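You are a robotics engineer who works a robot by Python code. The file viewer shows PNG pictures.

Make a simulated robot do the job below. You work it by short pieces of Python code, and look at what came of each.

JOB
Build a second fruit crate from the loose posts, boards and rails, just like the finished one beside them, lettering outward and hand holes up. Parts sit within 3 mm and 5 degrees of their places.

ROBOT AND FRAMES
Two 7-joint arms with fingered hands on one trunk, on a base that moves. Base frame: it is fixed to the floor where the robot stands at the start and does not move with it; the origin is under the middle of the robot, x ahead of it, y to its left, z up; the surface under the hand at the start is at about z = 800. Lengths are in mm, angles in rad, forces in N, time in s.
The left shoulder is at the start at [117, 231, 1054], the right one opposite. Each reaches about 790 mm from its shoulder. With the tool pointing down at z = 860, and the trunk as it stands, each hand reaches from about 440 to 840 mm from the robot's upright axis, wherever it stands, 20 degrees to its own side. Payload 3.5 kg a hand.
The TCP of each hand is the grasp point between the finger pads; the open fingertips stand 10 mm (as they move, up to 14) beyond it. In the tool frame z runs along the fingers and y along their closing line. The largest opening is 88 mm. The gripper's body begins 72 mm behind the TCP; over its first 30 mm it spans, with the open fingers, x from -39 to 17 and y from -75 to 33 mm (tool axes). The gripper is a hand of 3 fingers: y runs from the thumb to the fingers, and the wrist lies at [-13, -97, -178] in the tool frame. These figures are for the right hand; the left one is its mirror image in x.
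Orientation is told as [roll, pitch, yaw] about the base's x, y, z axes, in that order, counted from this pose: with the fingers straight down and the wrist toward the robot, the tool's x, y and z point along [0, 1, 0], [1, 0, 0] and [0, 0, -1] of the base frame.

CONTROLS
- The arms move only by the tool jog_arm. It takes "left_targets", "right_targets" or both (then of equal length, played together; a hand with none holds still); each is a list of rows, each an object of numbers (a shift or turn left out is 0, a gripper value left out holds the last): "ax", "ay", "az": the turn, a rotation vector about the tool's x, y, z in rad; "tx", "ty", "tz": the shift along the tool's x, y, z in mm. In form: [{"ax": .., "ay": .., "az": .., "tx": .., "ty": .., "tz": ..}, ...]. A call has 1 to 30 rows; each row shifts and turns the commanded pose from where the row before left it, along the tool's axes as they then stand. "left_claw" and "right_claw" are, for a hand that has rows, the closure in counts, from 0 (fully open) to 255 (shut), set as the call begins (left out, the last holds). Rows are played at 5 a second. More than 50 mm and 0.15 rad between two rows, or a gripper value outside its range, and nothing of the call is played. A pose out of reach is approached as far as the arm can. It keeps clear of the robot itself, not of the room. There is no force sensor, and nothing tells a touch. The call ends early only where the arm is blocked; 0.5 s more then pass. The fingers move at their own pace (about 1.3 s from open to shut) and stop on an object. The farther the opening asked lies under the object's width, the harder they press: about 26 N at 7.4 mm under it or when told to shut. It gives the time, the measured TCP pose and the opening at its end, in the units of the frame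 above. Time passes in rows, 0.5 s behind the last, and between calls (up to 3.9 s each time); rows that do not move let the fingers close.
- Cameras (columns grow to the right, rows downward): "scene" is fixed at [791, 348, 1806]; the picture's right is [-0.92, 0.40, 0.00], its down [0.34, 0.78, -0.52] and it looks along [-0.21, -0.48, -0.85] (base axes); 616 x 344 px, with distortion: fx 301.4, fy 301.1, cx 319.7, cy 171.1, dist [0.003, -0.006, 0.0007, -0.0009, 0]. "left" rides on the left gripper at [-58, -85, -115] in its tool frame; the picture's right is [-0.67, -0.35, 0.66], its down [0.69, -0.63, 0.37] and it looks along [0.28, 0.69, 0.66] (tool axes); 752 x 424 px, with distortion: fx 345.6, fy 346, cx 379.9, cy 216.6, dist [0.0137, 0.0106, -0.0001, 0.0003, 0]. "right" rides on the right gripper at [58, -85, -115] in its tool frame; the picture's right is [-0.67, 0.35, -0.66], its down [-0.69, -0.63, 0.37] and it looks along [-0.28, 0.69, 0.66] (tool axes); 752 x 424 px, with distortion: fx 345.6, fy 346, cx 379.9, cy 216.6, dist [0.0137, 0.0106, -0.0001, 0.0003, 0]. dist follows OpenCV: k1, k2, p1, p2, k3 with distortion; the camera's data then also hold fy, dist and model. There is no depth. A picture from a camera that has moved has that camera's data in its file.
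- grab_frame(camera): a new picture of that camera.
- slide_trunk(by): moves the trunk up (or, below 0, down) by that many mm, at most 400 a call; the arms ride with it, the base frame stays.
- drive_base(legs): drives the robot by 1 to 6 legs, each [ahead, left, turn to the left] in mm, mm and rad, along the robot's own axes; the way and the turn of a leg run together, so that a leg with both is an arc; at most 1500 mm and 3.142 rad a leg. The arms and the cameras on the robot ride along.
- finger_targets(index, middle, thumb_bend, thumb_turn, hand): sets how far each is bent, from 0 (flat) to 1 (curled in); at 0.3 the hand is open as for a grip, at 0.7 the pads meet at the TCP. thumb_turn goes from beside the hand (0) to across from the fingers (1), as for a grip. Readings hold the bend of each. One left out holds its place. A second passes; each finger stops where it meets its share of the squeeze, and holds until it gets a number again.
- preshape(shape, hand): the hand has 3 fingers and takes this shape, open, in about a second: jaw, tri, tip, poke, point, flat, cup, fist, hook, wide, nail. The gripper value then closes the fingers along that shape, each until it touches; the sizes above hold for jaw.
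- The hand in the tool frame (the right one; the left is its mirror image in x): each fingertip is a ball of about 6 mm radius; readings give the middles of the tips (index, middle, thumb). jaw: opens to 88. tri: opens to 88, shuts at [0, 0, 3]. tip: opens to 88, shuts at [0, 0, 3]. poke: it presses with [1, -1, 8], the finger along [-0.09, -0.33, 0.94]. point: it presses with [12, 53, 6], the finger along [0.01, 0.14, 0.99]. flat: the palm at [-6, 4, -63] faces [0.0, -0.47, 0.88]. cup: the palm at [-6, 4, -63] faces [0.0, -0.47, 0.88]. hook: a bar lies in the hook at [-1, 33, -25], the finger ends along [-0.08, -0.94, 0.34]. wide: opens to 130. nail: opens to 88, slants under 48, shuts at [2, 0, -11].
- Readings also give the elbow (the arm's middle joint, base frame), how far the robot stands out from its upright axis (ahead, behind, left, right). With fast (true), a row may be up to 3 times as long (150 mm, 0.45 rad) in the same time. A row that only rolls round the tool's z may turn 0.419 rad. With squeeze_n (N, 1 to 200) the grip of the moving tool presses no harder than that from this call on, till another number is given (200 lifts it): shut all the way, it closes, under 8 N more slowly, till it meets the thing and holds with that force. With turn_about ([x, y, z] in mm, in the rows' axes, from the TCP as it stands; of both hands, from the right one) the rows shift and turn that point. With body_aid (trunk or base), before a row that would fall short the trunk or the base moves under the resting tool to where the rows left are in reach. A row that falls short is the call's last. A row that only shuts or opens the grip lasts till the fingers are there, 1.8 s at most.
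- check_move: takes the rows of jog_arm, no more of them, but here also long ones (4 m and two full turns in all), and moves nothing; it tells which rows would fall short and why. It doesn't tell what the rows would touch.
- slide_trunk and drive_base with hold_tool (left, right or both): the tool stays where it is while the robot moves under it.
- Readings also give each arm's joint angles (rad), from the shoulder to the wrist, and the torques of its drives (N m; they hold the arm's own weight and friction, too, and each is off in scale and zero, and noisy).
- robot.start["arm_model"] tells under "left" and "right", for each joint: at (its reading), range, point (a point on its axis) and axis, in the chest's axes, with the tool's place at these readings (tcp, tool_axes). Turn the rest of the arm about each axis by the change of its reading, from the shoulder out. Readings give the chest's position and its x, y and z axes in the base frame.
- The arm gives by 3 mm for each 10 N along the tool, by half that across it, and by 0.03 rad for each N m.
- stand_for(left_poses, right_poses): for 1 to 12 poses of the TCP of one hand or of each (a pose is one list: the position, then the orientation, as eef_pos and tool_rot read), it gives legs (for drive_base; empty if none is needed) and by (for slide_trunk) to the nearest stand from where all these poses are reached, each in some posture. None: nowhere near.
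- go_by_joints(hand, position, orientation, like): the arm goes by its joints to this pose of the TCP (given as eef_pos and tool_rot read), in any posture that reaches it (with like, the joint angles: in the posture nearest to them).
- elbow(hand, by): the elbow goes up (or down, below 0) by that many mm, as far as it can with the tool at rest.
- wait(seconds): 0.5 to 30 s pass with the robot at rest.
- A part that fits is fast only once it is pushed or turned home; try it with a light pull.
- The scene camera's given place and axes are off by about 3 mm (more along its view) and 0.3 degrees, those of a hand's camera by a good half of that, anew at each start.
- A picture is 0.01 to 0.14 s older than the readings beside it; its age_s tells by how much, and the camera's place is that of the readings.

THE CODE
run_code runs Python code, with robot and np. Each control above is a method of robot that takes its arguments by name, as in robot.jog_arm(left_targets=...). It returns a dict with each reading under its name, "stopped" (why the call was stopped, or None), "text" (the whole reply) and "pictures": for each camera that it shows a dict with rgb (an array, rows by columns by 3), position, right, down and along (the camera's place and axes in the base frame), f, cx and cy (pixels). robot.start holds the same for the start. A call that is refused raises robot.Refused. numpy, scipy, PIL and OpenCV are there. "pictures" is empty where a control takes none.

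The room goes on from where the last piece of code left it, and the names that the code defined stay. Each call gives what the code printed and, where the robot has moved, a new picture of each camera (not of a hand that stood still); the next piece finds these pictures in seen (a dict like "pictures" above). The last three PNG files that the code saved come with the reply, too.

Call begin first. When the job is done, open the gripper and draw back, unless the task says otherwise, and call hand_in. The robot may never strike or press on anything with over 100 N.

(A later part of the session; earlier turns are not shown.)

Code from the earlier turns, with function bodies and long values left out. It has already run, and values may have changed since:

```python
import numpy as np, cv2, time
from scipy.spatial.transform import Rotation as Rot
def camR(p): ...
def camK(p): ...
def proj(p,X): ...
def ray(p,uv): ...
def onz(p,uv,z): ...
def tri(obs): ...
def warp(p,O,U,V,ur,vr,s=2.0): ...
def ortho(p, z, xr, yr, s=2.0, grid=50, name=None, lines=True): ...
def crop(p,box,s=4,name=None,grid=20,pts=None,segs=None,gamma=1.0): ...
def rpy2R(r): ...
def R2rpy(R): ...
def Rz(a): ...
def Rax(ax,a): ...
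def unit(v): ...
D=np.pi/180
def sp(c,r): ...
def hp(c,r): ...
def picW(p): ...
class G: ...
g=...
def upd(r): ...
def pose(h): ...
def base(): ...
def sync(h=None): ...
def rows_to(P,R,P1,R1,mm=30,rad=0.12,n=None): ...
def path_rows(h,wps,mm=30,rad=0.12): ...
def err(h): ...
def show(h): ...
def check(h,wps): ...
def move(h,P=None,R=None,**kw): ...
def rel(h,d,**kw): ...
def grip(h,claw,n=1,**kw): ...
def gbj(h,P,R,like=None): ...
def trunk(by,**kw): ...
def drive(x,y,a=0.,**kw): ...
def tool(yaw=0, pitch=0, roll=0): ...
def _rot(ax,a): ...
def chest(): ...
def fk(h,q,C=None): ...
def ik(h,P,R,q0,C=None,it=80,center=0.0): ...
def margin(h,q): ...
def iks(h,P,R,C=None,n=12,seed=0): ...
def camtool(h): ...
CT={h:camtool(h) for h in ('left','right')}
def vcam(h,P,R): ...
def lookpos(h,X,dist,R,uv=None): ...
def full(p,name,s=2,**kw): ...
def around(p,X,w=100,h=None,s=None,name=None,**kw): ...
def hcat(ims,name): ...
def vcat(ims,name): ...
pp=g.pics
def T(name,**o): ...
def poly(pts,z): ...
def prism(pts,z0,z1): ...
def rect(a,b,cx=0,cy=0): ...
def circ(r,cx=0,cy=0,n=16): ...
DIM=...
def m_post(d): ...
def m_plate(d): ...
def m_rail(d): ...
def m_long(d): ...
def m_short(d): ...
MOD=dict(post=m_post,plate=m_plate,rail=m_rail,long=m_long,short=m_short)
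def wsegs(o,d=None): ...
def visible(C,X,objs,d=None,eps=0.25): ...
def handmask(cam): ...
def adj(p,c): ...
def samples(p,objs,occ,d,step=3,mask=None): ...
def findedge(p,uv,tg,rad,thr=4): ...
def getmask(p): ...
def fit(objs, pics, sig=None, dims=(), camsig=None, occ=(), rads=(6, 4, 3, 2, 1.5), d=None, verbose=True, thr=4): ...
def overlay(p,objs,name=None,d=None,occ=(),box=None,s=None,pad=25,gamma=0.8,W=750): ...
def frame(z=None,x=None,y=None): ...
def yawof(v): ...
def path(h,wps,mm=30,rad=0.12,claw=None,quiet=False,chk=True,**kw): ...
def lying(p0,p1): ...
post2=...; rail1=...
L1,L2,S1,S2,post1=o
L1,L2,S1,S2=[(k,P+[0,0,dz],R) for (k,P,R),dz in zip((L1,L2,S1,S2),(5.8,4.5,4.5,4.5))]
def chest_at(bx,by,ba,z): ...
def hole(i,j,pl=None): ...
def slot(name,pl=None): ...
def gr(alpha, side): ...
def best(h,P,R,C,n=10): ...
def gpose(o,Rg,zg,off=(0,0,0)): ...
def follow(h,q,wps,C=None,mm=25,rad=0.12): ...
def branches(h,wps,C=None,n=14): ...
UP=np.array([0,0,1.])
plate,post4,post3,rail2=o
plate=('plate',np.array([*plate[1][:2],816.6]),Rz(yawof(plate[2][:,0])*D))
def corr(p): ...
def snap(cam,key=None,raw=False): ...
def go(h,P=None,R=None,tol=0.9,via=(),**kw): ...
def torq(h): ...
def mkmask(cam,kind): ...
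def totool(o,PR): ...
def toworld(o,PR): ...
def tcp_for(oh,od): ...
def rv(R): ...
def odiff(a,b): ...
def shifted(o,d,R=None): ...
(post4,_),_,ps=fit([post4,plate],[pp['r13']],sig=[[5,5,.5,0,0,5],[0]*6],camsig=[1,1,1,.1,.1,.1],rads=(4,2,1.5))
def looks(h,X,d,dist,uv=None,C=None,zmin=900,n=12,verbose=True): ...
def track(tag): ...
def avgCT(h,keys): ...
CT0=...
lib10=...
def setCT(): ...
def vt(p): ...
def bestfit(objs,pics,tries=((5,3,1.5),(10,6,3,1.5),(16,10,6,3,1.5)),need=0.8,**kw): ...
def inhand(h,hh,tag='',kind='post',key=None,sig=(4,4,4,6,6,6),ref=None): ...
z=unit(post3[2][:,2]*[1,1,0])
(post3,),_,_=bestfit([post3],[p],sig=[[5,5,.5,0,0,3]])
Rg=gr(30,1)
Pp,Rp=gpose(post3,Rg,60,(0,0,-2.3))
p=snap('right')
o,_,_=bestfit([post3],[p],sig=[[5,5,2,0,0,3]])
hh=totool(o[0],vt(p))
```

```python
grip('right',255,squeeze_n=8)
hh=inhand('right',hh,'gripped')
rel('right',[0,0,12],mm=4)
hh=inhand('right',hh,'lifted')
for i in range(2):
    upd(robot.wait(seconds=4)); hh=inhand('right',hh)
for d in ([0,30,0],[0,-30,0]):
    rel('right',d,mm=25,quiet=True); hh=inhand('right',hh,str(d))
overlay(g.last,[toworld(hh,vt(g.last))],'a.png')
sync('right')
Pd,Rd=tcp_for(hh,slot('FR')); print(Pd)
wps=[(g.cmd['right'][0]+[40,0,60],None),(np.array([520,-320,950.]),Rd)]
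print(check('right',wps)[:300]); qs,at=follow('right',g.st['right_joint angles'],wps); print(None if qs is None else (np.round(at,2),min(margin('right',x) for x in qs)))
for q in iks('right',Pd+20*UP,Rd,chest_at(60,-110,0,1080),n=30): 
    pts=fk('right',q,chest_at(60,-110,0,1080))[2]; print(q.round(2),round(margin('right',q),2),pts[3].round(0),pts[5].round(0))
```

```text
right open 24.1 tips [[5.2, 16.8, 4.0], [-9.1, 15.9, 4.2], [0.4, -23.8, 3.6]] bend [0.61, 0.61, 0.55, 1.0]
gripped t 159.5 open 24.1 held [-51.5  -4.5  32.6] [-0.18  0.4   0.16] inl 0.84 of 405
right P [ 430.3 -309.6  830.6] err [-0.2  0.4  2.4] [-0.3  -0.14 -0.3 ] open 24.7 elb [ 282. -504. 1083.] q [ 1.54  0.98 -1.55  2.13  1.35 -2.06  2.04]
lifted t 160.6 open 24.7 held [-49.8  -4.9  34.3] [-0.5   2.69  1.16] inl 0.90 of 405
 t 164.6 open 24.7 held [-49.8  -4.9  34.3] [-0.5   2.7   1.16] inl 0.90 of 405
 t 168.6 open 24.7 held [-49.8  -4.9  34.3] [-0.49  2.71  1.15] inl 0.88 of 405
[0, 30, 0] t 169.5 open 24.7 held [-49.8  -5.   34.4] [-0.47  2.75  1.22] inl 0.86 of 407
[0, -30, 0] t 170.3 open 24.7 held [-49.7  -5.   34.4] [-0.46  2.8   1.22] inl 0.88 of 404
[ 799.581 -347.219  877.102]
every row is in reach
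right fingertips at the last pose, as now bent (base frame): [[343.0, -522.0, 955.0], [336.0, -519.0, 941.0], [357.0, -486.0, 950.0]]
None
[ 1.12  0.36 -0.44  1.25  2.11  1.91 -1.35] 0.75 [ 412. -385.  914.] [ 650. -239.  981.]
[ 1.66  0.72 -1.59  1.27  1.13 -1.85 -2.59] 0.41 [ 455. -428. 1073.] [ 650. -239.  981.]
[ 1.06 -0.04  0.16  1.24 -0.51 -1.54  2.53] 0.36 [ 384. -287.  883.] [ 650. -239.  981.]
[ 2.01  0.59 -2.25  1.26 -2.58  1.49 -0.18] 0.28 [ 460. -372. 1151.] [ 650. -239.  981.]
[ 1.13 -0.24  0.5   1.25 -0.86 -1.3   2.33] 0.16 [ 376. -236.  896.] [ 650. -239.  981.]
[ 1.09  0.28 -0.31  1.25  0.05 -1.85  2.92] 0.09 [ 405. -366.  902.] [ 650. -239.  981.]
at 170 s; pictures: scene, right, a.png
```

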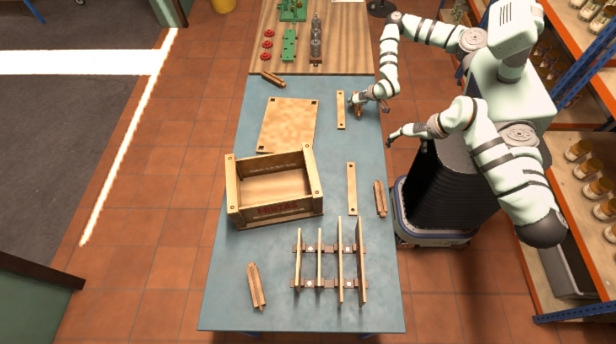

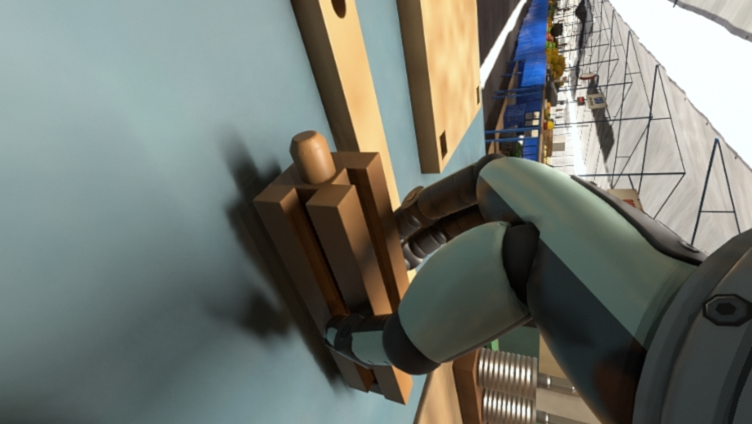

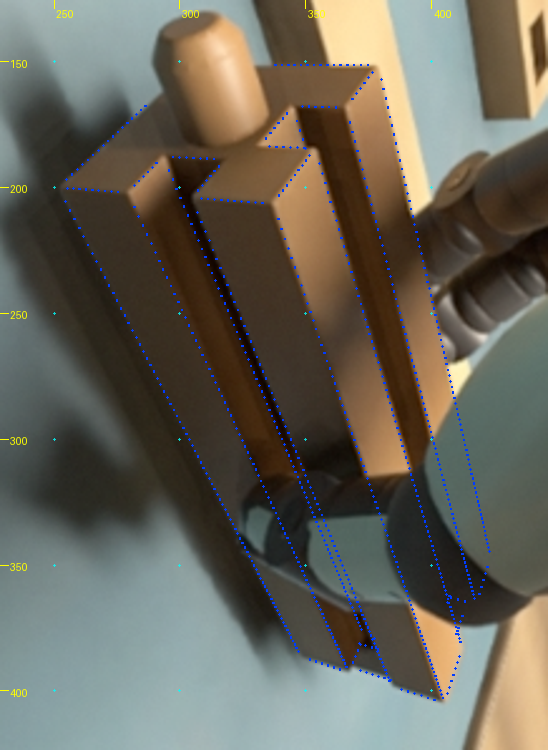

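```python
rel('right',[50,30,70],mm=20)
hh=inhand('right',hh)
drive(60,-60,0)
hh=inhand('right',hh); show('right'); show('left')
Pd,Rd=tcp_for(hh,slot('FR'))
Ph=Pd+[-60,50,80]
q0=np.array(g.st['right_joint angles'])
def jpath(h,q0,q1,n=10):
    for t in np.linspace(0,1,n+1):
        P,R,pts,_=fk(h,q0+(q1-q0)*t); print('  ',P.round(0),'z',R[:,2].round(2),'elb',pts[3].round(0),'wr',pts[5].round(0))
def swivel(h,P,R,q,elbz,C=None):
    q=np.array(q,float); C=chest() if C is None else C
    q,ok=ik(h,P,R,q,C)
    for k in range(60):
        p,r,pts,axs=fk(h,q,C); J=np.vstack([np.cross(axs,p-pts).T/300,axs.T]); n=np.linalg.svd(J)[2][-1]
        dz=(fk(h,q+1e-3*n,C)[2][3][2]-pts[3][2])/1e-3; e=elbz-pts[3][2]
        if abs(e)<3 or abs(dz)<5: break
        q2,ok=ik(h,P,R,q+n*np.clip(e/dz,-0.1,0.1),C)
        if not ok: break
        q=q2
    return q
for like in ([1.12,0.36,-0.44,1.25,2.11,1.91,-1.35],[1.66,0.72,-1.59,1.27,1.13,-1.85,-2.59]):
    for ez in (980,1040):
        q=swivel('right',Pd,Rd,like,ez); print('final',q.round(2),margin('right',q).round(2),fk('right',q)[2][3].round(0))
    q1=swivel('right',Ph,Rd,q,1060); print(q1.round(2)); jpath('right',q0,q1,6)
```

```text
right P [ 483.1 -280.3  900.6] err [ 2.8 -0.4  1.4] [-0.17 -0.01 -0.17] open 24.7 elb [ 294. -479. 1117.] q [ 1.69  0.92 -1.44  1.94  1.52 -2.06  1.87]
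 t 171.8 open 24.7 held [-50.   -4.9  34.7] [-0.5   2.77  1.5 ] inl 0.82 of 402
base [ 61.041 -62.744   0.001]
 t 173.7 open 24.7 held [-50.   -5.   34.8] [-0.52  2.75  1.6 ] inl 0.68 of 405
right P [ 617.4 -236.4  900.3] err [0. 0. 0.] [0. 0. 0.] open 24.7 elb [ 430. -431. 1118.] q [ 1.69  0.92 -1.45  1.95  1.52 -2.06  1.87]
left P [ 474.2  164.  1100.4] err [0. 0. 0.] [0. 0. 0.] open 87.7 elb [ 249.  442. 1196.] q [ 1.64  1.71 -0.72  2.33  2.24 -1.67  1.37]
final [ 1.22  0.66 -0.93  1.23  2.59  1.83 -0.97] 0.27 [ 417. -406.  979.]
final [ 1.38  0.74 -1.25  1.23  2.83  1.8  -0.77] 0.03 [ 429. -413. 1022.]
[ 1.48  0.83 -1.22  1.61  2.65  2.31 -1.05]
   [ 613. -236.  904.] z [ 0.04 -0.51 -0.86] elb [ 429. -433. 1119.] wr [ 511. -163. 1063.]
   [ 549. -120.  864.] z [-0.31 -0.04 -0.95] elb [ 430. -432. 1109.] wr [ 525. -165. 1061.]
   [533.  -9. 932.] z [-0.42  0.51 -0.75] elb [ 431. -431. 1099.] wr [ 538. -167. 1058.]
   [ 599.   26. 1046.] z [-0.17  0.93 -0.34] elb [ 431. -430. 1090.] wr [ 552. -171. 1055.]
   [ 709.  -47. 1113.] z [0.4  0.92 0.03] elb [ 431. -429. 1080.] wr [ 565. -176. 1051.]
   [ 778. -186. 1075.] z [ 0.9   0.44 -0.03] elb [ 431. -428. 1070.] wr [ 577. -182. 1047.]
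   [ 739. -297.  958.] z [ 0.84 -0.06 -0.54] elb [ 430. -427. 1060.] wr [ 590. -189. 1041.]
final [ 1.23  0.67 -0.94  1.23  0.61 -1.83 -2.95] 0.06 [ 417. -407.  980.]
final [ 1.45  0.76 -1.38  1.24  0.89 -1.77 -2.73] 0.27 [ 434. -412. 1040.]
[ 1.48  0.83 -1.21  1.61  1.2  -2.31 -2.49]
   [ 613. -236.  904.] z [ 0.04 -0.51 -0.86] elb [ 429. -433. 1119.] wr [ 511. -163. 1063.]
   [ 632. -265.  921.] z [ 0.17 -0.81 -0.55] elb [ 430. -432. 1109.] wr [ 525. -165. 1061.]
   [ 658. -285.  945.] z [ 0.43 -0.88 -0.19] elb [ 431. -431. 1099.] wr [ 538. -167. 1058.]
   [ 686. -294.  966.] z [ 0.72 -0.69  0.05] elb [ 431. -430. 1090.] wr [ 552. -171. 1055.]
   [ 713. -293.  977.] z [ 0.92 -0.38  0.05] elb [ 431. -429. 1080.] wr [ 565. -176. 1051.]
   [ 732. -291.  973.] z [ 0.97 -0.12 -0.19] elb [ 431. -428. 1070.] wr [ 577. -182. 1047.]
   [ 739. -297.  958.] z [ 0.84 -0.06 -0.54] elb [ 430. -427. 1060.] wr [ 590. -189. 1041.]
at 174 s; pictures: scene, right, left
```

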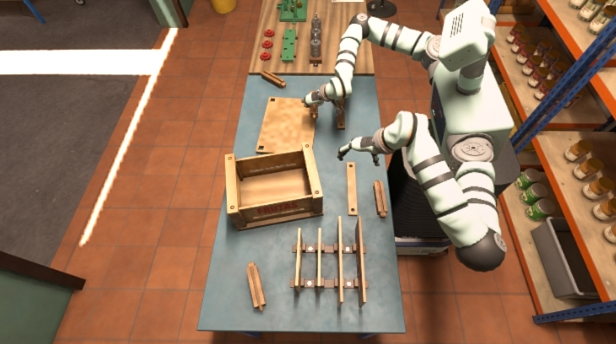

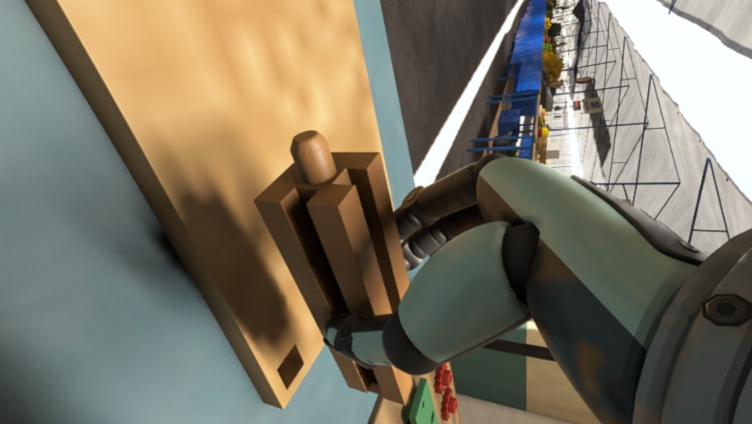

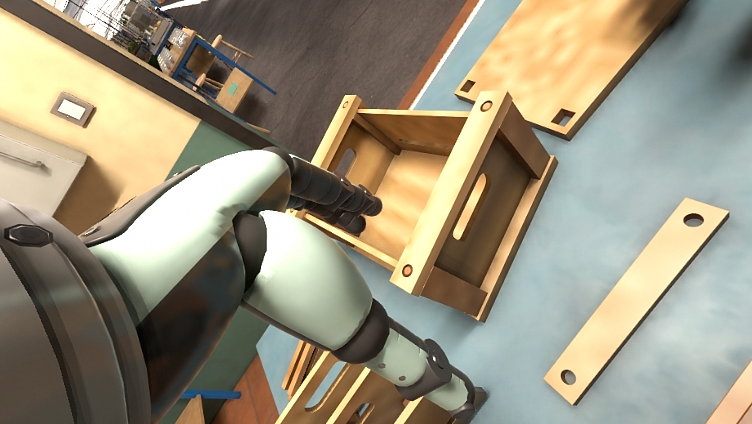

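```python
rel('right',[0,0,45],mm=20)
def jwps(h,q1,n=16,P1=None,R1=None):
    q0=np.array(g.st[h+'_joint angles']); sync(h); d0=g.cmd[h][0]-fk(h,q0)[0]; d1=np.zeros(3) if P1 is None else P1-fk(h,q1)[0]
    w=[]
    for t in np.linspace(0,1,n+1)[1:]:
        P,R,_,_=fk(h,q0+(q1-q0)*t); w.append((P+d0*(1-t)+d1*t,R))
    if P1 is not None: w[-1]=(P1,R1)
    return w
w=jwps('right',q1,14,Ph,Rd)
print(check('right',w)[:200])
path('right',w,mm=25,rad=0.13)
hh=inhand('right',hh)
```

```text
right P [ 616.3 -236.3  946. ] err [-1.1  0.   0.7] [0. 0. 0.] open 24.7 elb [ 426. -438. 1144.] q [ 1.77  0.96 -1.41  1.96  1.63 -2.1   1.85]
every row is in reach
right fingertips at the last pose, as now bent (base frame): [[552.0, -590.0, 961.0], [545.0, -586.0, 947.0], [566.0, -554.0, 956.0]]
right P [ 740.1 -296.8  957.5] err [ 0.7  0.1 -0. ] [0.01 0.05 0.18] open 24.5 elb [ 436. -412. 1145.] q [ 1.83  0.87 -1.71  1.64  1.39 -2.06 -2.35]
 t 184.2 open 24.5 held [-50.6  -5.7  34.2] [0.42 2.59 1.5 ] inl 0.78 of 403
at 184 s; pictures: scene, right
```

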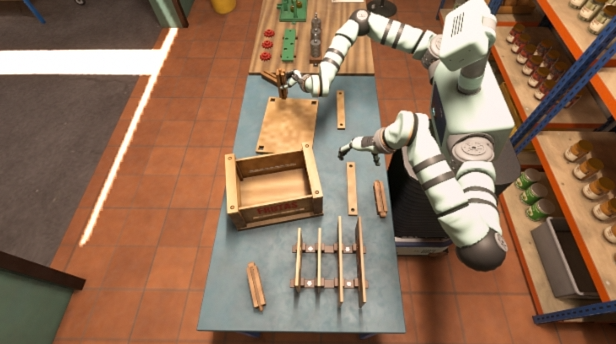

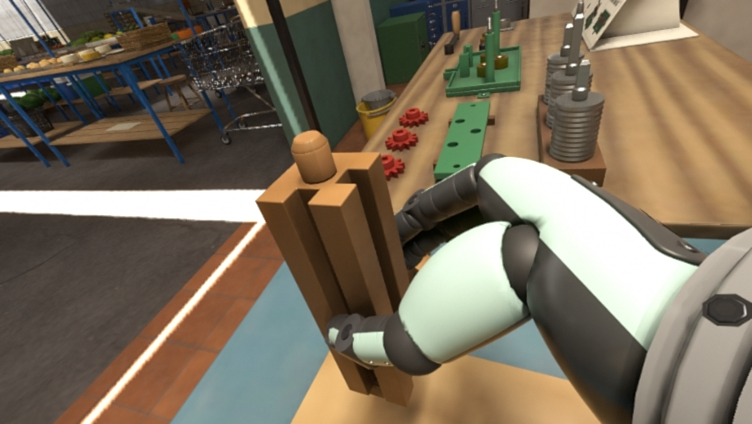

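```python
lib11=r'''
def caps2sph(caps):
    out=[]
    for a,b,r in caps:
        a=np.asarray(a,float);b=np.asarray(b,float); n=max(1,int(np.linalg.norm(b-a)/(0.7*r)))
        for t in np.linspace(0,1,n+1): out.append([*(a+(b-a)*t),r])
    return np.array(out)
def handsph(h,op):
    o=op/2+6
    c=[((5,o,2),(5,o*0.55+22,-30),8),((-9,o,2),(-9,o*0.55+26,-30),8),((8,o*0.55+22,-30),(12,27,-68),10),((-10,o*0.55+26,-30),(-10,27,-68),10),
       ((0,-o,2),(0,-o*0.6-18,-42),9),((2,-o*0.55-16,-52),(5,-24,-80),15),((6,18,-76),(0,-45,-100),17),((-18,18,-76),(-20,-45,-100),17),
       ((-13,-52,-116),(-13,-80,-155),34),((58,-85,-115),(62,-93,-123),20),((10,-65,-125),(58,-88,-120),9)]
    s=caps2sph(c)
    if h=='left': s[:,0]*=-1
    return s
def armsph(h,q,C=None,op=None,PR=None):
    P,R,pts,_=fk(h,q,C); s=handsph(h,g.st[h+'_opening'] if op is None else op)
    if PR is not None: P,R=PR
    s[:,:3]=s[:,:3]@R.T+P
    return np.vstack([s,caps2sph([(pts[6],pts[5],42),(pts[5],pts[4],44),(pts[4],pts[3],50),(pts[3],pts[3],62),(pts[3],pts[2],52)])])
g.boxes={'table':([640,30,700],np.eye(3),[310,550,100]),'crate':([745.9,128.5,875],Rz(11.8*D),[153,113,75]),
 'rack':([555,385,862],np.eye(3),[100,125,63]),'next':([640,-1200,700],np.eye(3),[310,670,100]),'stuff':([640,-1200,850],np.eye(3),[290,600,90])}
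g.objs={}
def boxd(s,b):
    c,R,hf=b; x=np.abs((s[:,:3]-c)@R)-hf; return np.linalg.norm(np.maximum(x,0),axis=1)+np.minimum(x.max(1),0)-s[:,3]
def objbox(o):
    B=np.array([v for b in MOD[o[0]](DIM)[1] for v in b],float); lo,hi=B.min(0),B.max(0); return (o[1]+o[2]@((lo+hi)/2),o[2],(hi-lo)/2)
def clear(s,skip=()):
    d={k:boxd(s,b).min() for k,b in g.boxes.items() if k not in skip}
    d.update({k:boxd(s,objbox(o)).min() for k,o in g.objs.items() if k not in skip})
    k=min(d,key=d.get); return d[k],k
def sdist(a,b): return (np.linalg.norm(a[:,None,:3]-b[None,:,:3],axis=2)-a[:,None,3]-b[None,:,3]).min()
def other(h): return 'left' if h=='right' else 'right'
def cursph(h): return armsph(h,g.st[h+'_joint angles'],PR=pose(h))
def report(h,skip=()):
    s=cursph(h); d,k=clear(s,skip); print(h,'clear %.0f (%s), other arm %.0f'%(d,k,sdist(s,cursph(other(h)))))
def los(C,X,s):
    v=X-C; t=np.clip((s[:,:3]-C)@v/(v@v),0,1); return (np.linalg.norm(C+t[:,None]*v-s[:,:3],axis=1)-s[:,3]).min()
def observer(h,X,avoid,azs,els=(20,35,50),dists=(240,320),also=(),cmin=25,top=6,uvs=None,occ=()):
    X=np.asarray(X,float); C=chest(); q0=np.array(g.st[h+'_joint angles']); out=[]; hs=handsph(h,g.st[h+'_opening'])
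    sh=fk(h,q0,C)[2][1]; R0_=pose(h)[1]
    for uv in uvs or ([(220,200)] if h=='right' else [(540,200)]):
      r=ray(vcam(h,np.zeros(3),np.eye(3)),uv)[0]
      for az in azs:
        for el in els:
          d=np.array([np.cos(az*D)*np.cos(el*D),np.sin(az*D)*np.cos(el*D),-np.sin(el*D)]); A=Rot.align_vectors([d],[r])[0].as_matrix()
          for dist in dists:
            cam=X-d*dist
            if min(los(cam,np.asarray(Y,float),avoid) for Y in [X,*also])<8: continue
            if len(occ) and not visible(cam,np.array([X,*also],float),occ).all(): continue
            for a in np.arange(12)*np.pi/6:
                R=Rax(d,a)@A; P=cam-R@CT[h][0]
                ang=np.linalg.norm(rv(R@R0_.T))
                if ang>110 or np.linalg.norm(P+R@[0,-97,-178]-sh)>585: continue
                s=hs.copy(); s[:,:3]=s[:,:3]@R.T+P
                if clear(s)[0]<cmin or sdist(s,avoid)<cmin+10: continue
                qs,at=follow(h,q0,[(P,R)],C,mm=120,rad=0.35)
                if qs is None or margin(h,qs[-1])<0.1: continue
                s=armsph(h,qs[-1],C); c=min(clear(s)[0],sdist(s,avoid)-10)
                if c<cmin: continue
                out.append(dict(az=az,el=el,dist=dist,ang=ang,P=P,R=R,q=qs[-1],c=c))
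    out.sort(key=lambda o:o['dist']+o['ang']-min(o['c'],50)+o['el'])
    for o in out[:top]: print(o['az'],o['el'],o['dist'],'turn %d clear %d'%(o['ang'],o['c']),o['P'].round(0),o['q'].round(2))
    return out
def pathclear(h,wps,skip=(),held=None):
    qs,at=follow(h,g.st[h+'_joint angles'],wps,mm=30,rad=0.15)
    if qs is None: print('own ik fails at',at); return None
    o=cursph(other(h)); w=(1e9,''); da=1e9
    for q in qs:
        s=armsph(h,q)
        if held is not None:
            ob=toworld(held,fk(h,q)[:2]); V=wsegs(ob).reshape(-1,3); s=np.vstack([s,np.c_[V,np.zeros(len(V))]])
        w=min(w,clear(s,skip)); da=min(da,sdist(s,o))
    print('path clear %.0f (%s), other arm %.0f'%(w[0],w[1],da)); return min(w[0],da)
'''
open('lib11.py','w').write(lib11); exec(lib11)
g.objs.update(plate=plate,rail1=rail1,rail2=rail2,post1=post1,post2=post2,post4=post4)
Pd,Rd=tcp_for(hh,slot('FR'))
go('right',Pd+35*UP,Rd,mm=15); report('right')
q=ik('right',Pd,Rd,g.st['right_joint angles'])[0]
av=np.vstack([armsph('right',q),cursph('right')])
t0=time.time()
ob=observer('left',slot('FR')[1]+5*UP,av,azs=(-100,-80,-60,-45,-30,-15),els=(15,25,35,50),dists=(250,320,400)); print(time.time()-t0)
```

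```text
right P [ 800.4 -347.7  913.8] err [ 0.5 -0.5  1. ] [-0.02  0.28  0.16] open 24.5 elb [ 443. -405. 1109.] q [ 1.71  0.81 -1.73  1.3   1.14 -1.72 -2.61]
right clear 81 (plate), other arm 364
-60 35 400 turn 39 clear 51 [ 753. -123.  968.] [ 1.48  0.44 -0.76  1.05  1.58 -0.93  0.2 ]
-60 35 400 turn 36 clear 33 [ 734. -112.  941.] [ 1.4   0.52 -0.82  1.2   1.49 -0.91  0.83]
-80 50 400 turn 105 clear 26 [ 714. -157.  995.] [ 1.79  0.39 -1.12  0.77  2.26 -1.47  2.44]
1.4160737991333008
at 187 s; pictures: scene, right
```

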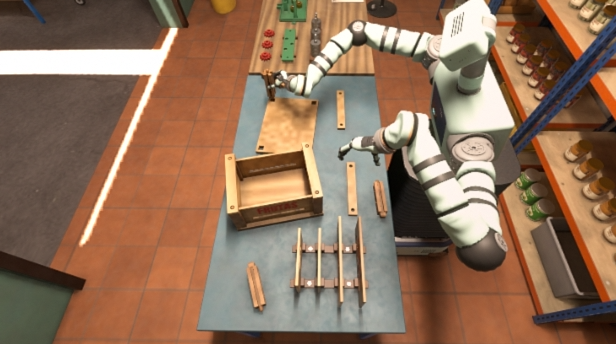

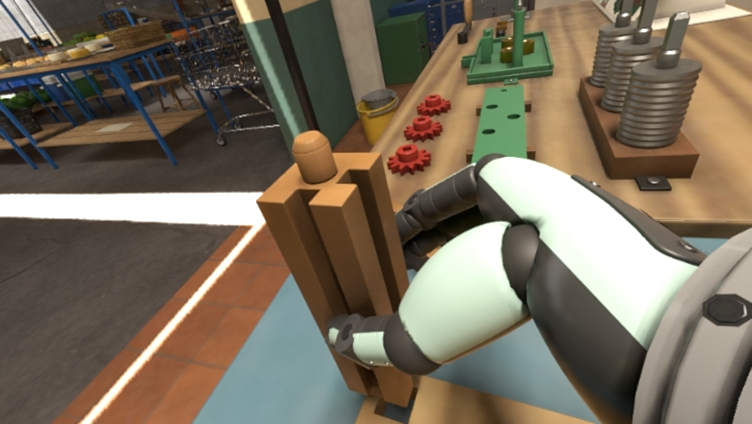

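```python
ob=observer('left',slot('FR')[1]+5*UP,av,azs=(-90,-75,-60,-50),els=(20,28,35,45),dists=(260,310,360),uvs=[(540,200),(560,100),(640,230),(470,110)])
o=ob[0]; sync('left')
wps=[(o['P']+[-80,40,90],o['R']),(o['P'],o['R'])]
if pathclear('left',wps)>20:
    path('left',wps,mm=30); report('left')
    pl=snap('left','l9'); full(pl,'a.png')
```

```text
-50 28 310 turn 34 clear 32 [ 766. -156.  905.] [ 1.51  0.34 -1.03  1.07  0.88 -0.79  0.68]
-60 45 310 turn 37 clear 29 [ 776. -162.  911.] [ 1.6   0.24 -0.96  0.77  1.25 -0.98  1.38]
-60 45 310 turn 42 clear 27 [ 753. -186.  902.] [ 1.6   0.17 -0.87  0.61  1.54 -1.01  1.11]
-50 28 360 turn 34 clear 45 [ 738. -123.  929.] [ 1.45  0.5  -0.99  1.36  0.9  -0.95  0.79]
-60 35 360 turn 21 clear 39 [ 749. -111.  907.] [ 1.51  0.4  -0.88  0.97  1.48 -1.09  0.74]
-60 35 360 turn 33 clear 64 [ 779. -122.  942.] [ 1.58  0.35 -0.85  0.88  1.39 -0.99  0.22]
path clear 36 (crate), other arm 47
left P [ 767.5 -155.5  904.6] err [ 1.3  0.9 -0.6] [-0.    0.06  0.25] open 87.7 elb [ 452.  165. 1027.] q [ 1.51  0.36 -1.04  1.11  0.87 -0.81  0.72]
left clear 36 (crate), other arm 47
at 192 s; pictures: scene, left, a.png
```

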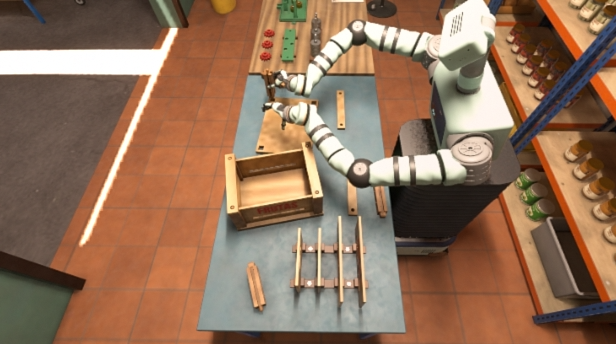

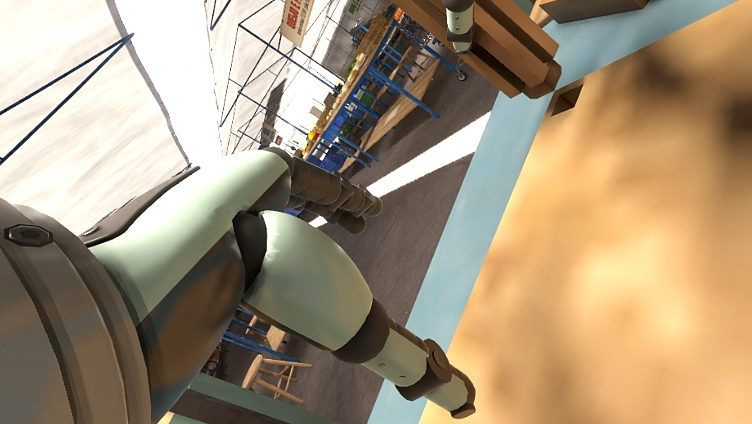

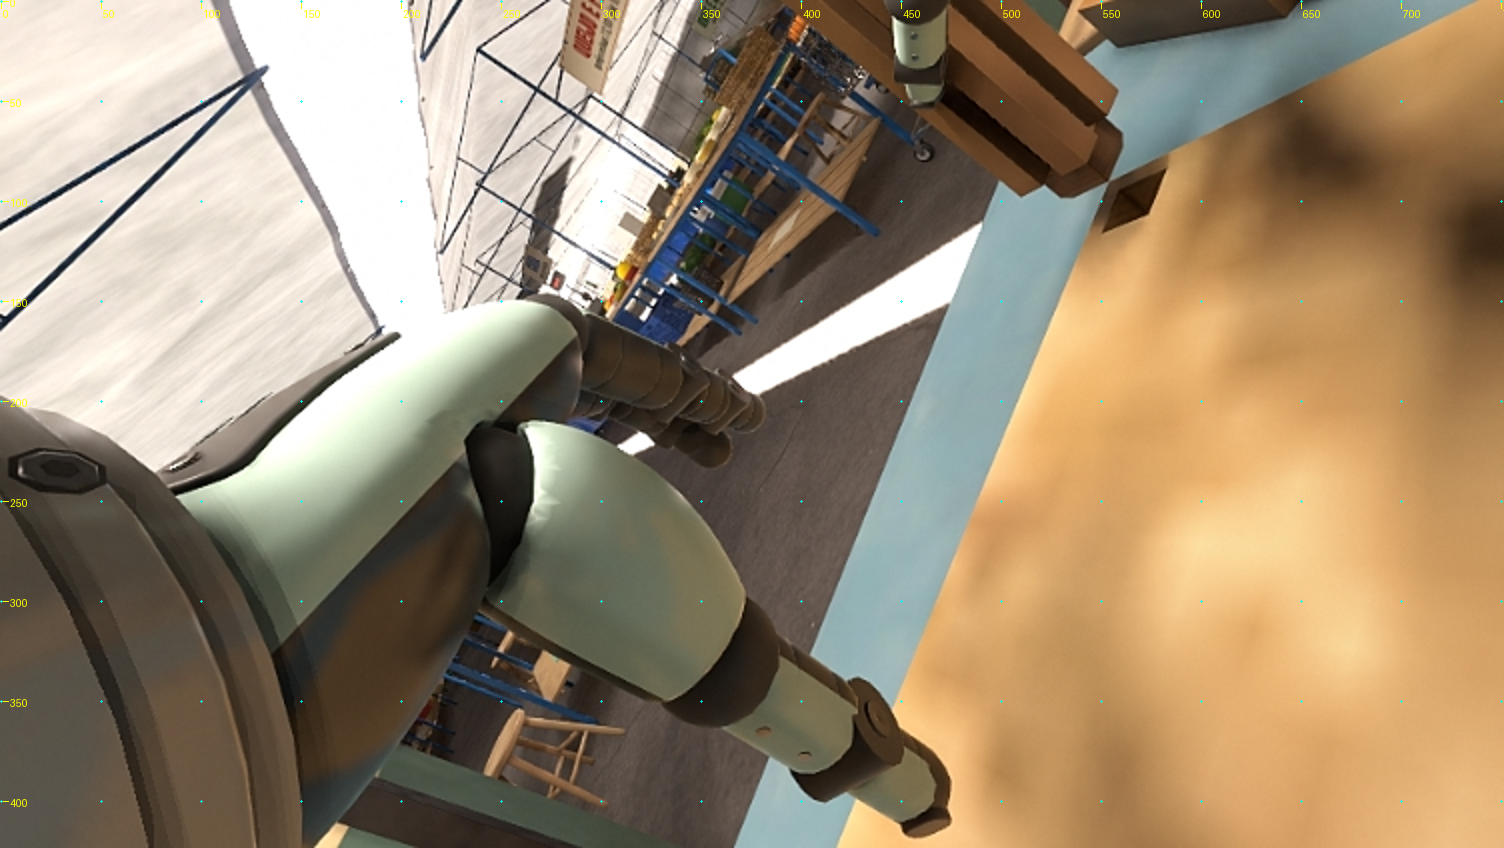

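```python
pp['l9']['mask']=handmask('left')
heldW=toworld(hh,pose('right'))
crate0=('plate',np.array([745.9,128.5,816.6]),Rz(11.8*D))
o,dd,ps=fit([plate,rail1,post2,L2,S1,S2,post1,L1],[pp[k] for k in ('l1','l2','l3','l4','l5','l7','l9','0left')],sig=[[.3,.3,.3,0,0,.05],[5,5,.3,0,0,2],[5,5,.3,0,0,2]]+[[5,5,3,0,2,2]]*3+[[5,5,.3,0,0,2],[5,5,3,0,2,2]],camsig=[.6,.6,.6,.08,.08,.08],mount=[2,2,2,.2,.2,.2],rads=(5,3,1.5),occ=[heldW])
```

```text
fit inl ['609/615', '596/704', '1087/1185', '823/1003', '742/800', '673/725', '153/153', '845/997'] {}
   plate [ 720.6  -202.9   816.96] d [-0.25  0.19  0.36  0.    0.    0.02] sd [0.27 0.28 0.26 0.   0.   0.04]
   rail [467.7   95.95 800.17] d [-0.82 -1.48 -0.15  0.    0.    0.35] sd [0.36 0.34 0.25 0.   0.   0.05]
   post [364.55 200.97 815.01] d [-1.05 -2.2  -0.06  0.    0.    0.27] sd [0.41 0.41 0.27 0.   0.   0.07]
   long [520.53 383.15 806.82] d [-2.31 -1.57  0.24  0.    1.    0.08] sd [0.52 0.37 0.36 0.   0.06 0.06]
   short [584.97 383.69 806.71] d [-0.67 -0.76  0.06  0.    0.35  0.18] sd [0.52 0.36 0.34 0.   0.08 0.07]
   short [646.19 383.39 806.26] d [-0.93 -0.76 -0.08  0.    0.71  0.21] sd [0.55 0.35 0.32 0.   0.13 0.08]
   post [800.35 393.46 816.1 ] d [-0.58 -0.24  0.04  0.    0.    0.13] sd [0.6  0.44 0.27 0.   0.   0.15]
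   long [460.1  384.96 801.2 ] d [-0.78 -0.51 -4.27  0.    0.84  0.05] sd [0.52 0.42 0.49 0.   0.08 0.06]
   cams [[0.14, 0.29, 0.6, 0.06, 0.02, 0.04], [-0.5, 0.01, -0.32, 0.02, 0.03, 0.08], [0.53, -0.55, -0.61, -0.05, -0.02, -0.04], [1.23, -0.38, 1.41, -0.06, 0.1, -0.11], [0.36, -0.05, -0.64, -0.05, -0.18, 0.11], [0.27, 0.53, -0.69, 0.08, 0.06, -0.04], [-0.23, 0.4, -0.83, 0.04, 0.04, 0.01], [-0.72, -0.88, 0.48, -0.0, -0.05, 0.02]]
   mount [ 0.486 -0.269 -0.642 -0.111  0.015 -0.204] sd [0.455 0.421 0.42  0.053 0.051 0.043]
at 192 s; pictures: none, as the robot has not moved
```

```python
g.mount['left']=g.x[-6:].copy(); setCT()
_,rail1,post2,L2,S1,S2,post1,L1=o
lib12=r'''
def armmask(p,h,grow=2):
    # pixels of picture p that the hand h may cover
    s=handsph(h,g.st[h+'_opening']); P,R=pose(h); s[:,:3]=s[:,:3]@R.T+P; s=np.vstack([s,cursph(h)[len(s):]])
    m=np.zeros(p['rgb'].shape[:2],np.uint8); uv=proj(p,s[:,:3]); z=(s[:,:3]-p['position'])@p['along']
    for (u,v),r,zz in zip(uv,s[:,3],z):
        if np.isfinite(u) and zz>20: cv2.circle(m,(int(u),int(v)),int(p['f']*r/zz*1.1+grow),1,-1)
    return m>0
def measure(h,hh,target,kind='post',refs=None,tip=None,obs=True,name='a.png',occ=(),w=70,sig=(5,5,5,5,5,5),own=True):
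    refs=[plate] if refs is None else refs
    p=snap(h); p['mask']=mkmask(h,kind)
    if own:
        o,_,_=bestfit([toworld(hh,vt(p))],[p],sig=[sig],occ=occ); f0=g.frac; o0=o[0] if f0>0.55 else toworld(hh,vt(p))
    else: o0=toworld(hh,vt(p)); f0=0
    pics=[p]
    if obs:
        q=snap(other(h)); q['mask']=handmask(other(h))|armmask(q,h); pics.append(q)
    # first each camera on the fixed parts, then all together
    o,_,ps=bestfit([o0]+refs,pics,sig=[[2,2,2,1,1,1]]+[[0]*6]*len(refs),camsig=[1,1,1,.15,.15,.15],occ=occ,tries=((4,2.5,1.5),(7,4,2.5,1.5)),need=0.75)
    cur=o[0]; h2=totool(cur,vt(ps[0])); g.cur=cur; g.ps=ps; g.tcpv=vt(ps[0])
    tip=np.zeros((1,3)) if tip is None else np.reshape(tip,(-1,3))
    e=(cur[1]+tip@cur[2].T)-(target[1]+tip@target[2].T)
    print('t',g.st['t'],'tip err',e.round(2).tolist(),'rot',rv(cur[2]@target[2].T).round(2),'inl %.2f'%f0,[(int(a),b) for a,b in g.inl],'held',h2[1].round(1),'open',g.st[h+'_opening'],'tcp',pose(h)[0].round(1))
    if name:
        ims=[]
        for pc in ps:
          for t in tip:
            u,v=proj(pc,cur[1]+cur[2]@t)
            if np.isfinite(u) and -w<u<752+w and -w<v<424+w: ims.append(overlay(pc,o,occ=occ,box=(int(u-w),int(v-w),int(u+w),int(v+w)),s=(350 if len(tip)==1 else 230)/w,gamma=0.6))
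        if ims: (hcat(ims,name) if len(ims)<4 else vcat([hcat(ims[:2],None),hcat(ims[2:],None)],name))
    return h2
def correct(h,target,lift=0,gain=1.0,rot=True,mm=6,dz=None):
    cur=g.cur; dR=Rot.from_rotvec(gain*rv(target[2]@cur[2].T)*D*rot).as_matrix()
    piv=cur[1]+cur[2]@g.tip; goal=target[1]+target[2]@g.tip+lift*UP; d=(goal-piv)*gain
    if dz is not None: d[2]=dz
    sync(h); P,R=g.cmd[h]; r=g.tcpv[0]-piv
    move(h,P+d+dR@r-r,dR@R,mm=mm,quiet=True,chk=False)
def settle(s=0.6): upd(robot.wait(seconds=s))
'''
open('lib12.py','w').write(lib12); exec(lib12)
g.tip=np.array([0,0,-16.])
hh=measure('right',hh,slot('FR'),tip=g.tip,occ=[post4])
```

```text
t 191.7 tip err [[0.3, -0.32, 35.01]] rot [ 0.4  -0.49 -0.03] inl 0.77 [(384, 484), (388, 471)] held [-49.4  -6.6  35.2] open 24.5 tcp [ 800.7 -348.6  912.5]
at 192 s; pictures: a.png
```

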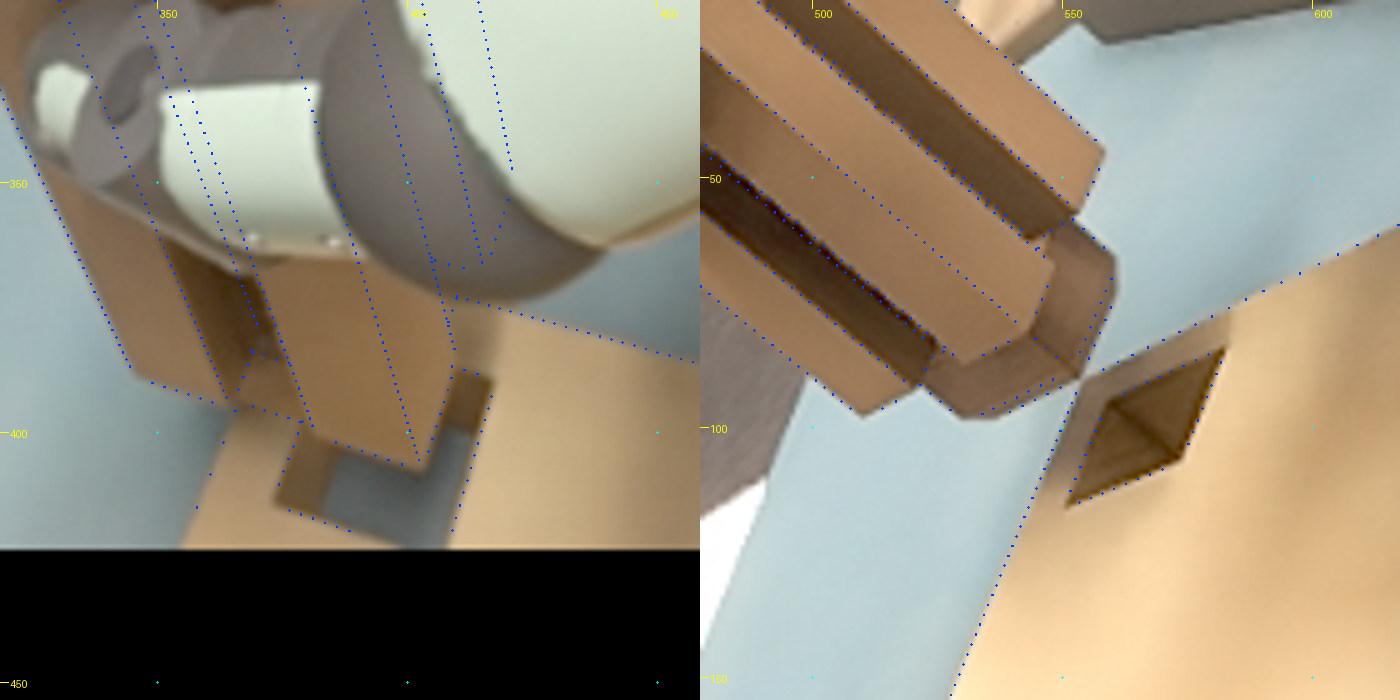

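```python
tg=slot('FR')
correct('right',tg,19.5,mm=4); settle()
hh=measure('right',hh,tg,tip=g.tip,occ=[post4])
T0=torq('right'); print(T0)
```

```text
t 194.1 tip err [[-0.48, 0.28, 20.02]] rot [ 0.22  0.02 -0.19] inl 0.76 [(373, 474), (399, 473)] held [-49.4  -6.7  35.3] open 24.5 tcp [ 799.7 -347.2  897.8]
[15.31  4.27  4.95 -1.47 -0.58 -0.34  0.02]
at 194 s; pictures: scene, right, a.png
```

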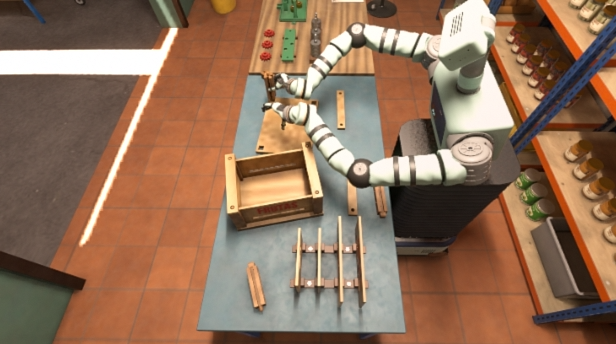

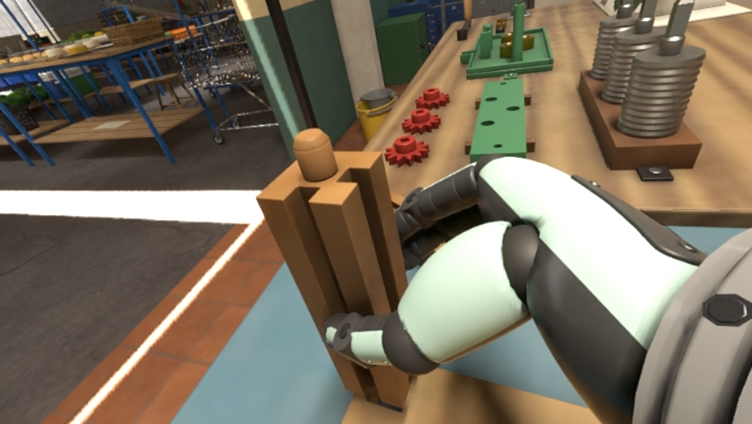

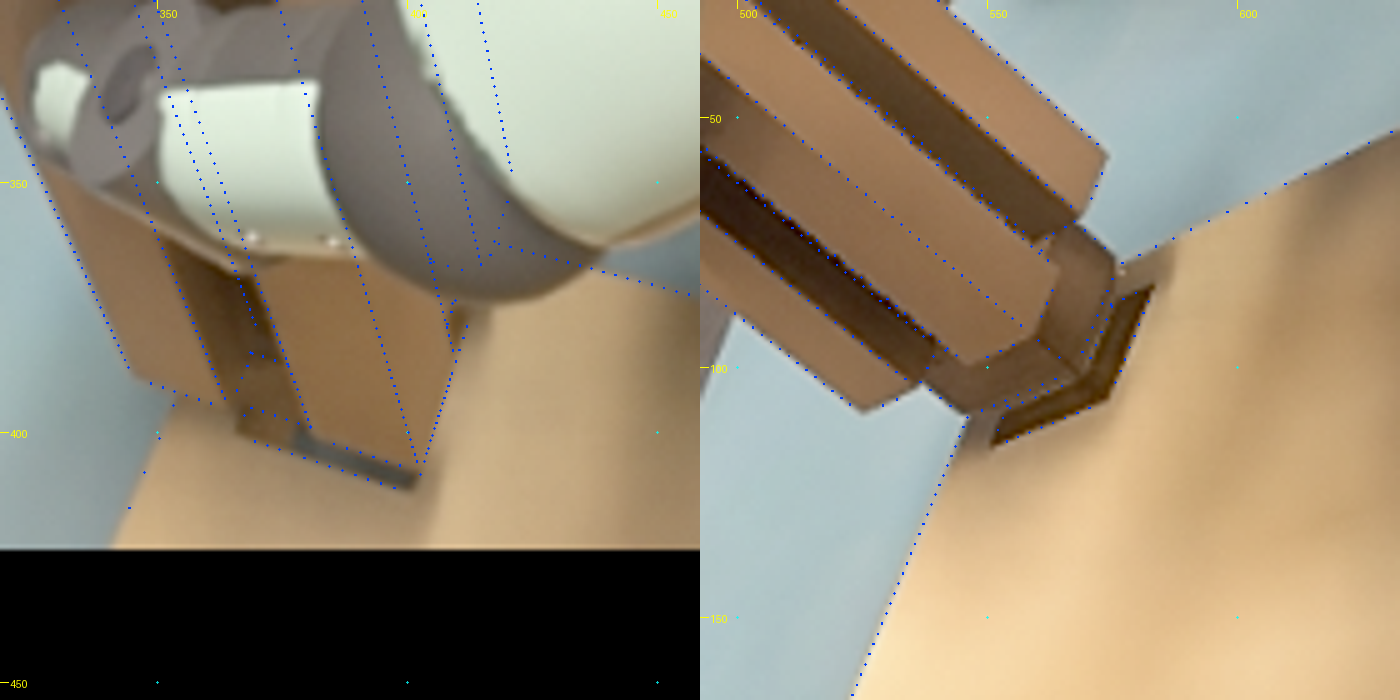

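```python
for dz in (-7,-7,-6):
    z0=g.cur[1][2]
    rel('right',[0,0,dz],mm=2.5,quiet=True,chk=False); settle()
    hh=measure('right',hh,tg,tip=g.tip,occ=[post4]); print(torq('right')-T0)
    if z0-g.cur[1][2]<-dz-3: print('not following'); break
```

```text
t 195.6 tip err [[-0.11, -0.66, 12.67]] rot [-0.74 -0.15  0.37] inl 0.76 [(354, 446), (398, 468)] held [-49.6  -5.8  35.5] open 24.1 tcp [ 799.9 -347.6  891.2]
[ 0.08  0.3  -0.1   0.03  0.    0.03  0.  ]
t 197.3 tip err [[-0.28, -0.28, 6.12]] rot [-0.71 -0.37  0.29] inl 0.79 [(351, 435), (392, 455)] held [-49.5  -6.   35.6] open 24.1 tcp [ 800.2 -347.7  884.3]
[ 0.06  0.38 -0.12  0.09  0.01  0.   -0.01]
t 198.6 tip err [[-0.19, -0.35, 0.68]] rot [-0.69 -0.2   0.46] inl 0.76 [(339, 432), (377, 446)] held [-49.5  -5.9  35.5] open 24.1 tcp [ 799.8 -348.2  879. ]
[-0.42 -0.74 -0.09 -0.01  0.18  0.2  -0.08]
at 199 s; pictures: scene, right, a.png
```

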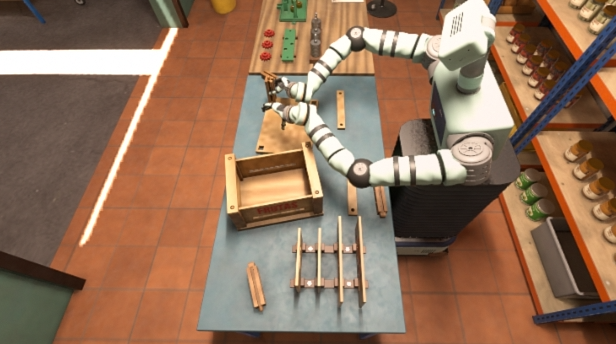

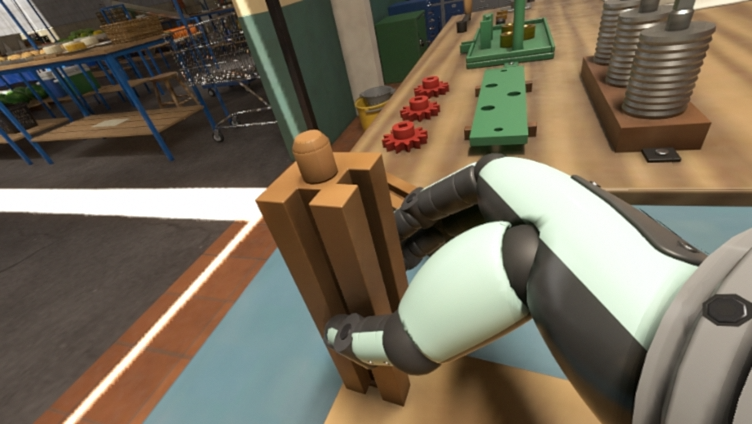

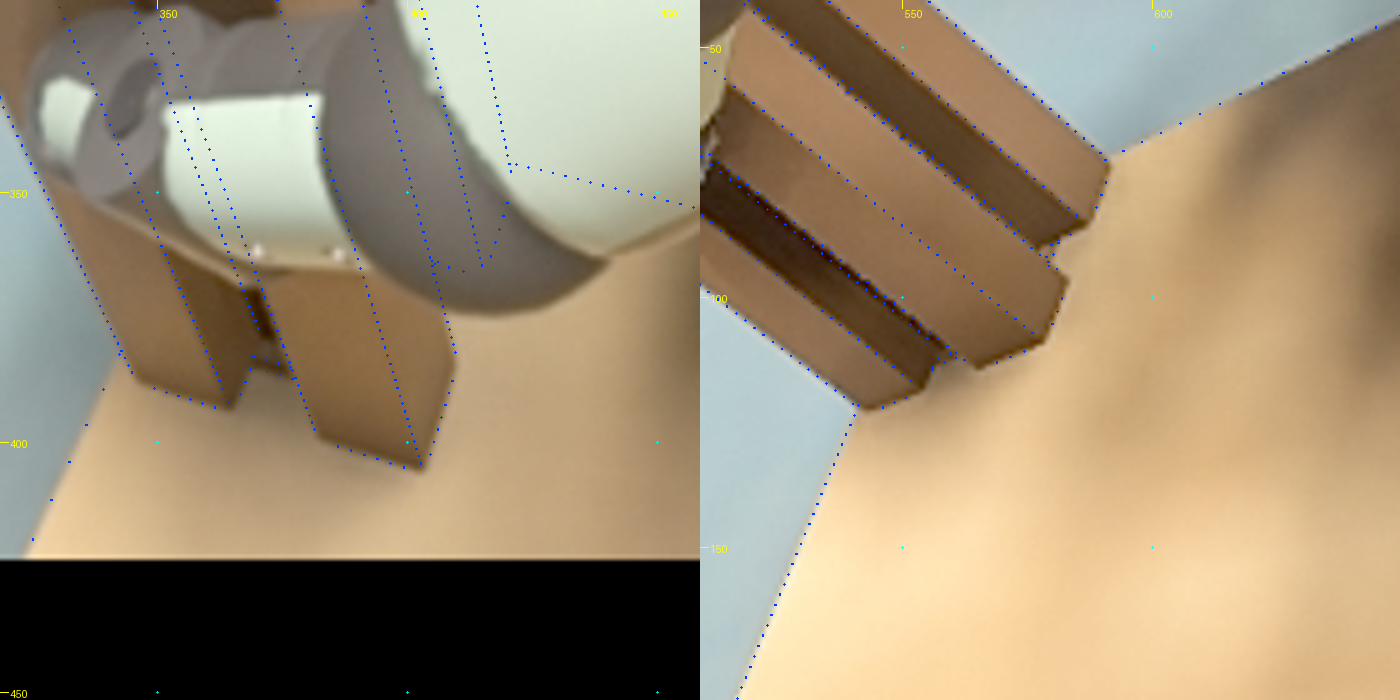

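```python
rel('right',[0,0,-3.5],mm=1.5,quiet=True,chk=False); settle()
hh=measure('right',hh,tg,tip=g.tip,occ=[post4]); print(torq('right')-T0)
rel('right',[0,0,7],mm=1.5,quiet=True,chk=False); settle()
hh=measure('right',hh,tg,tip=g.tip,occ=[post4]); print(torq('right')-T0)
```

```text
t 199.9 tip err [[-0.27, -0.06, 0.44]] rot [-0.07 -0.02 -0.07] inl 0.77 [(342, 444), (372, 444)] held [-48.4  -6.2  34.9] open 24.0 tcp [ 799.8 -347.   877.1]
[-3.73 -1.98 -1.23  1.67  1.13  0.93 -0.24]
t 201.7 tip err [[0.25, 0.06, 4.28]] rot [-0.47 -0.36  0.29] inl 0.77 [(346, 435), (378, 455)] held [-49.3  -6.   35.6] open 24.0 tcp [ 799.7 -346.3  882.7]
[-0.05  0.03 -0.12 -0.18 -0.01  0.01 -0.02]
at 202 s; pictures: scene, right, a.png
```

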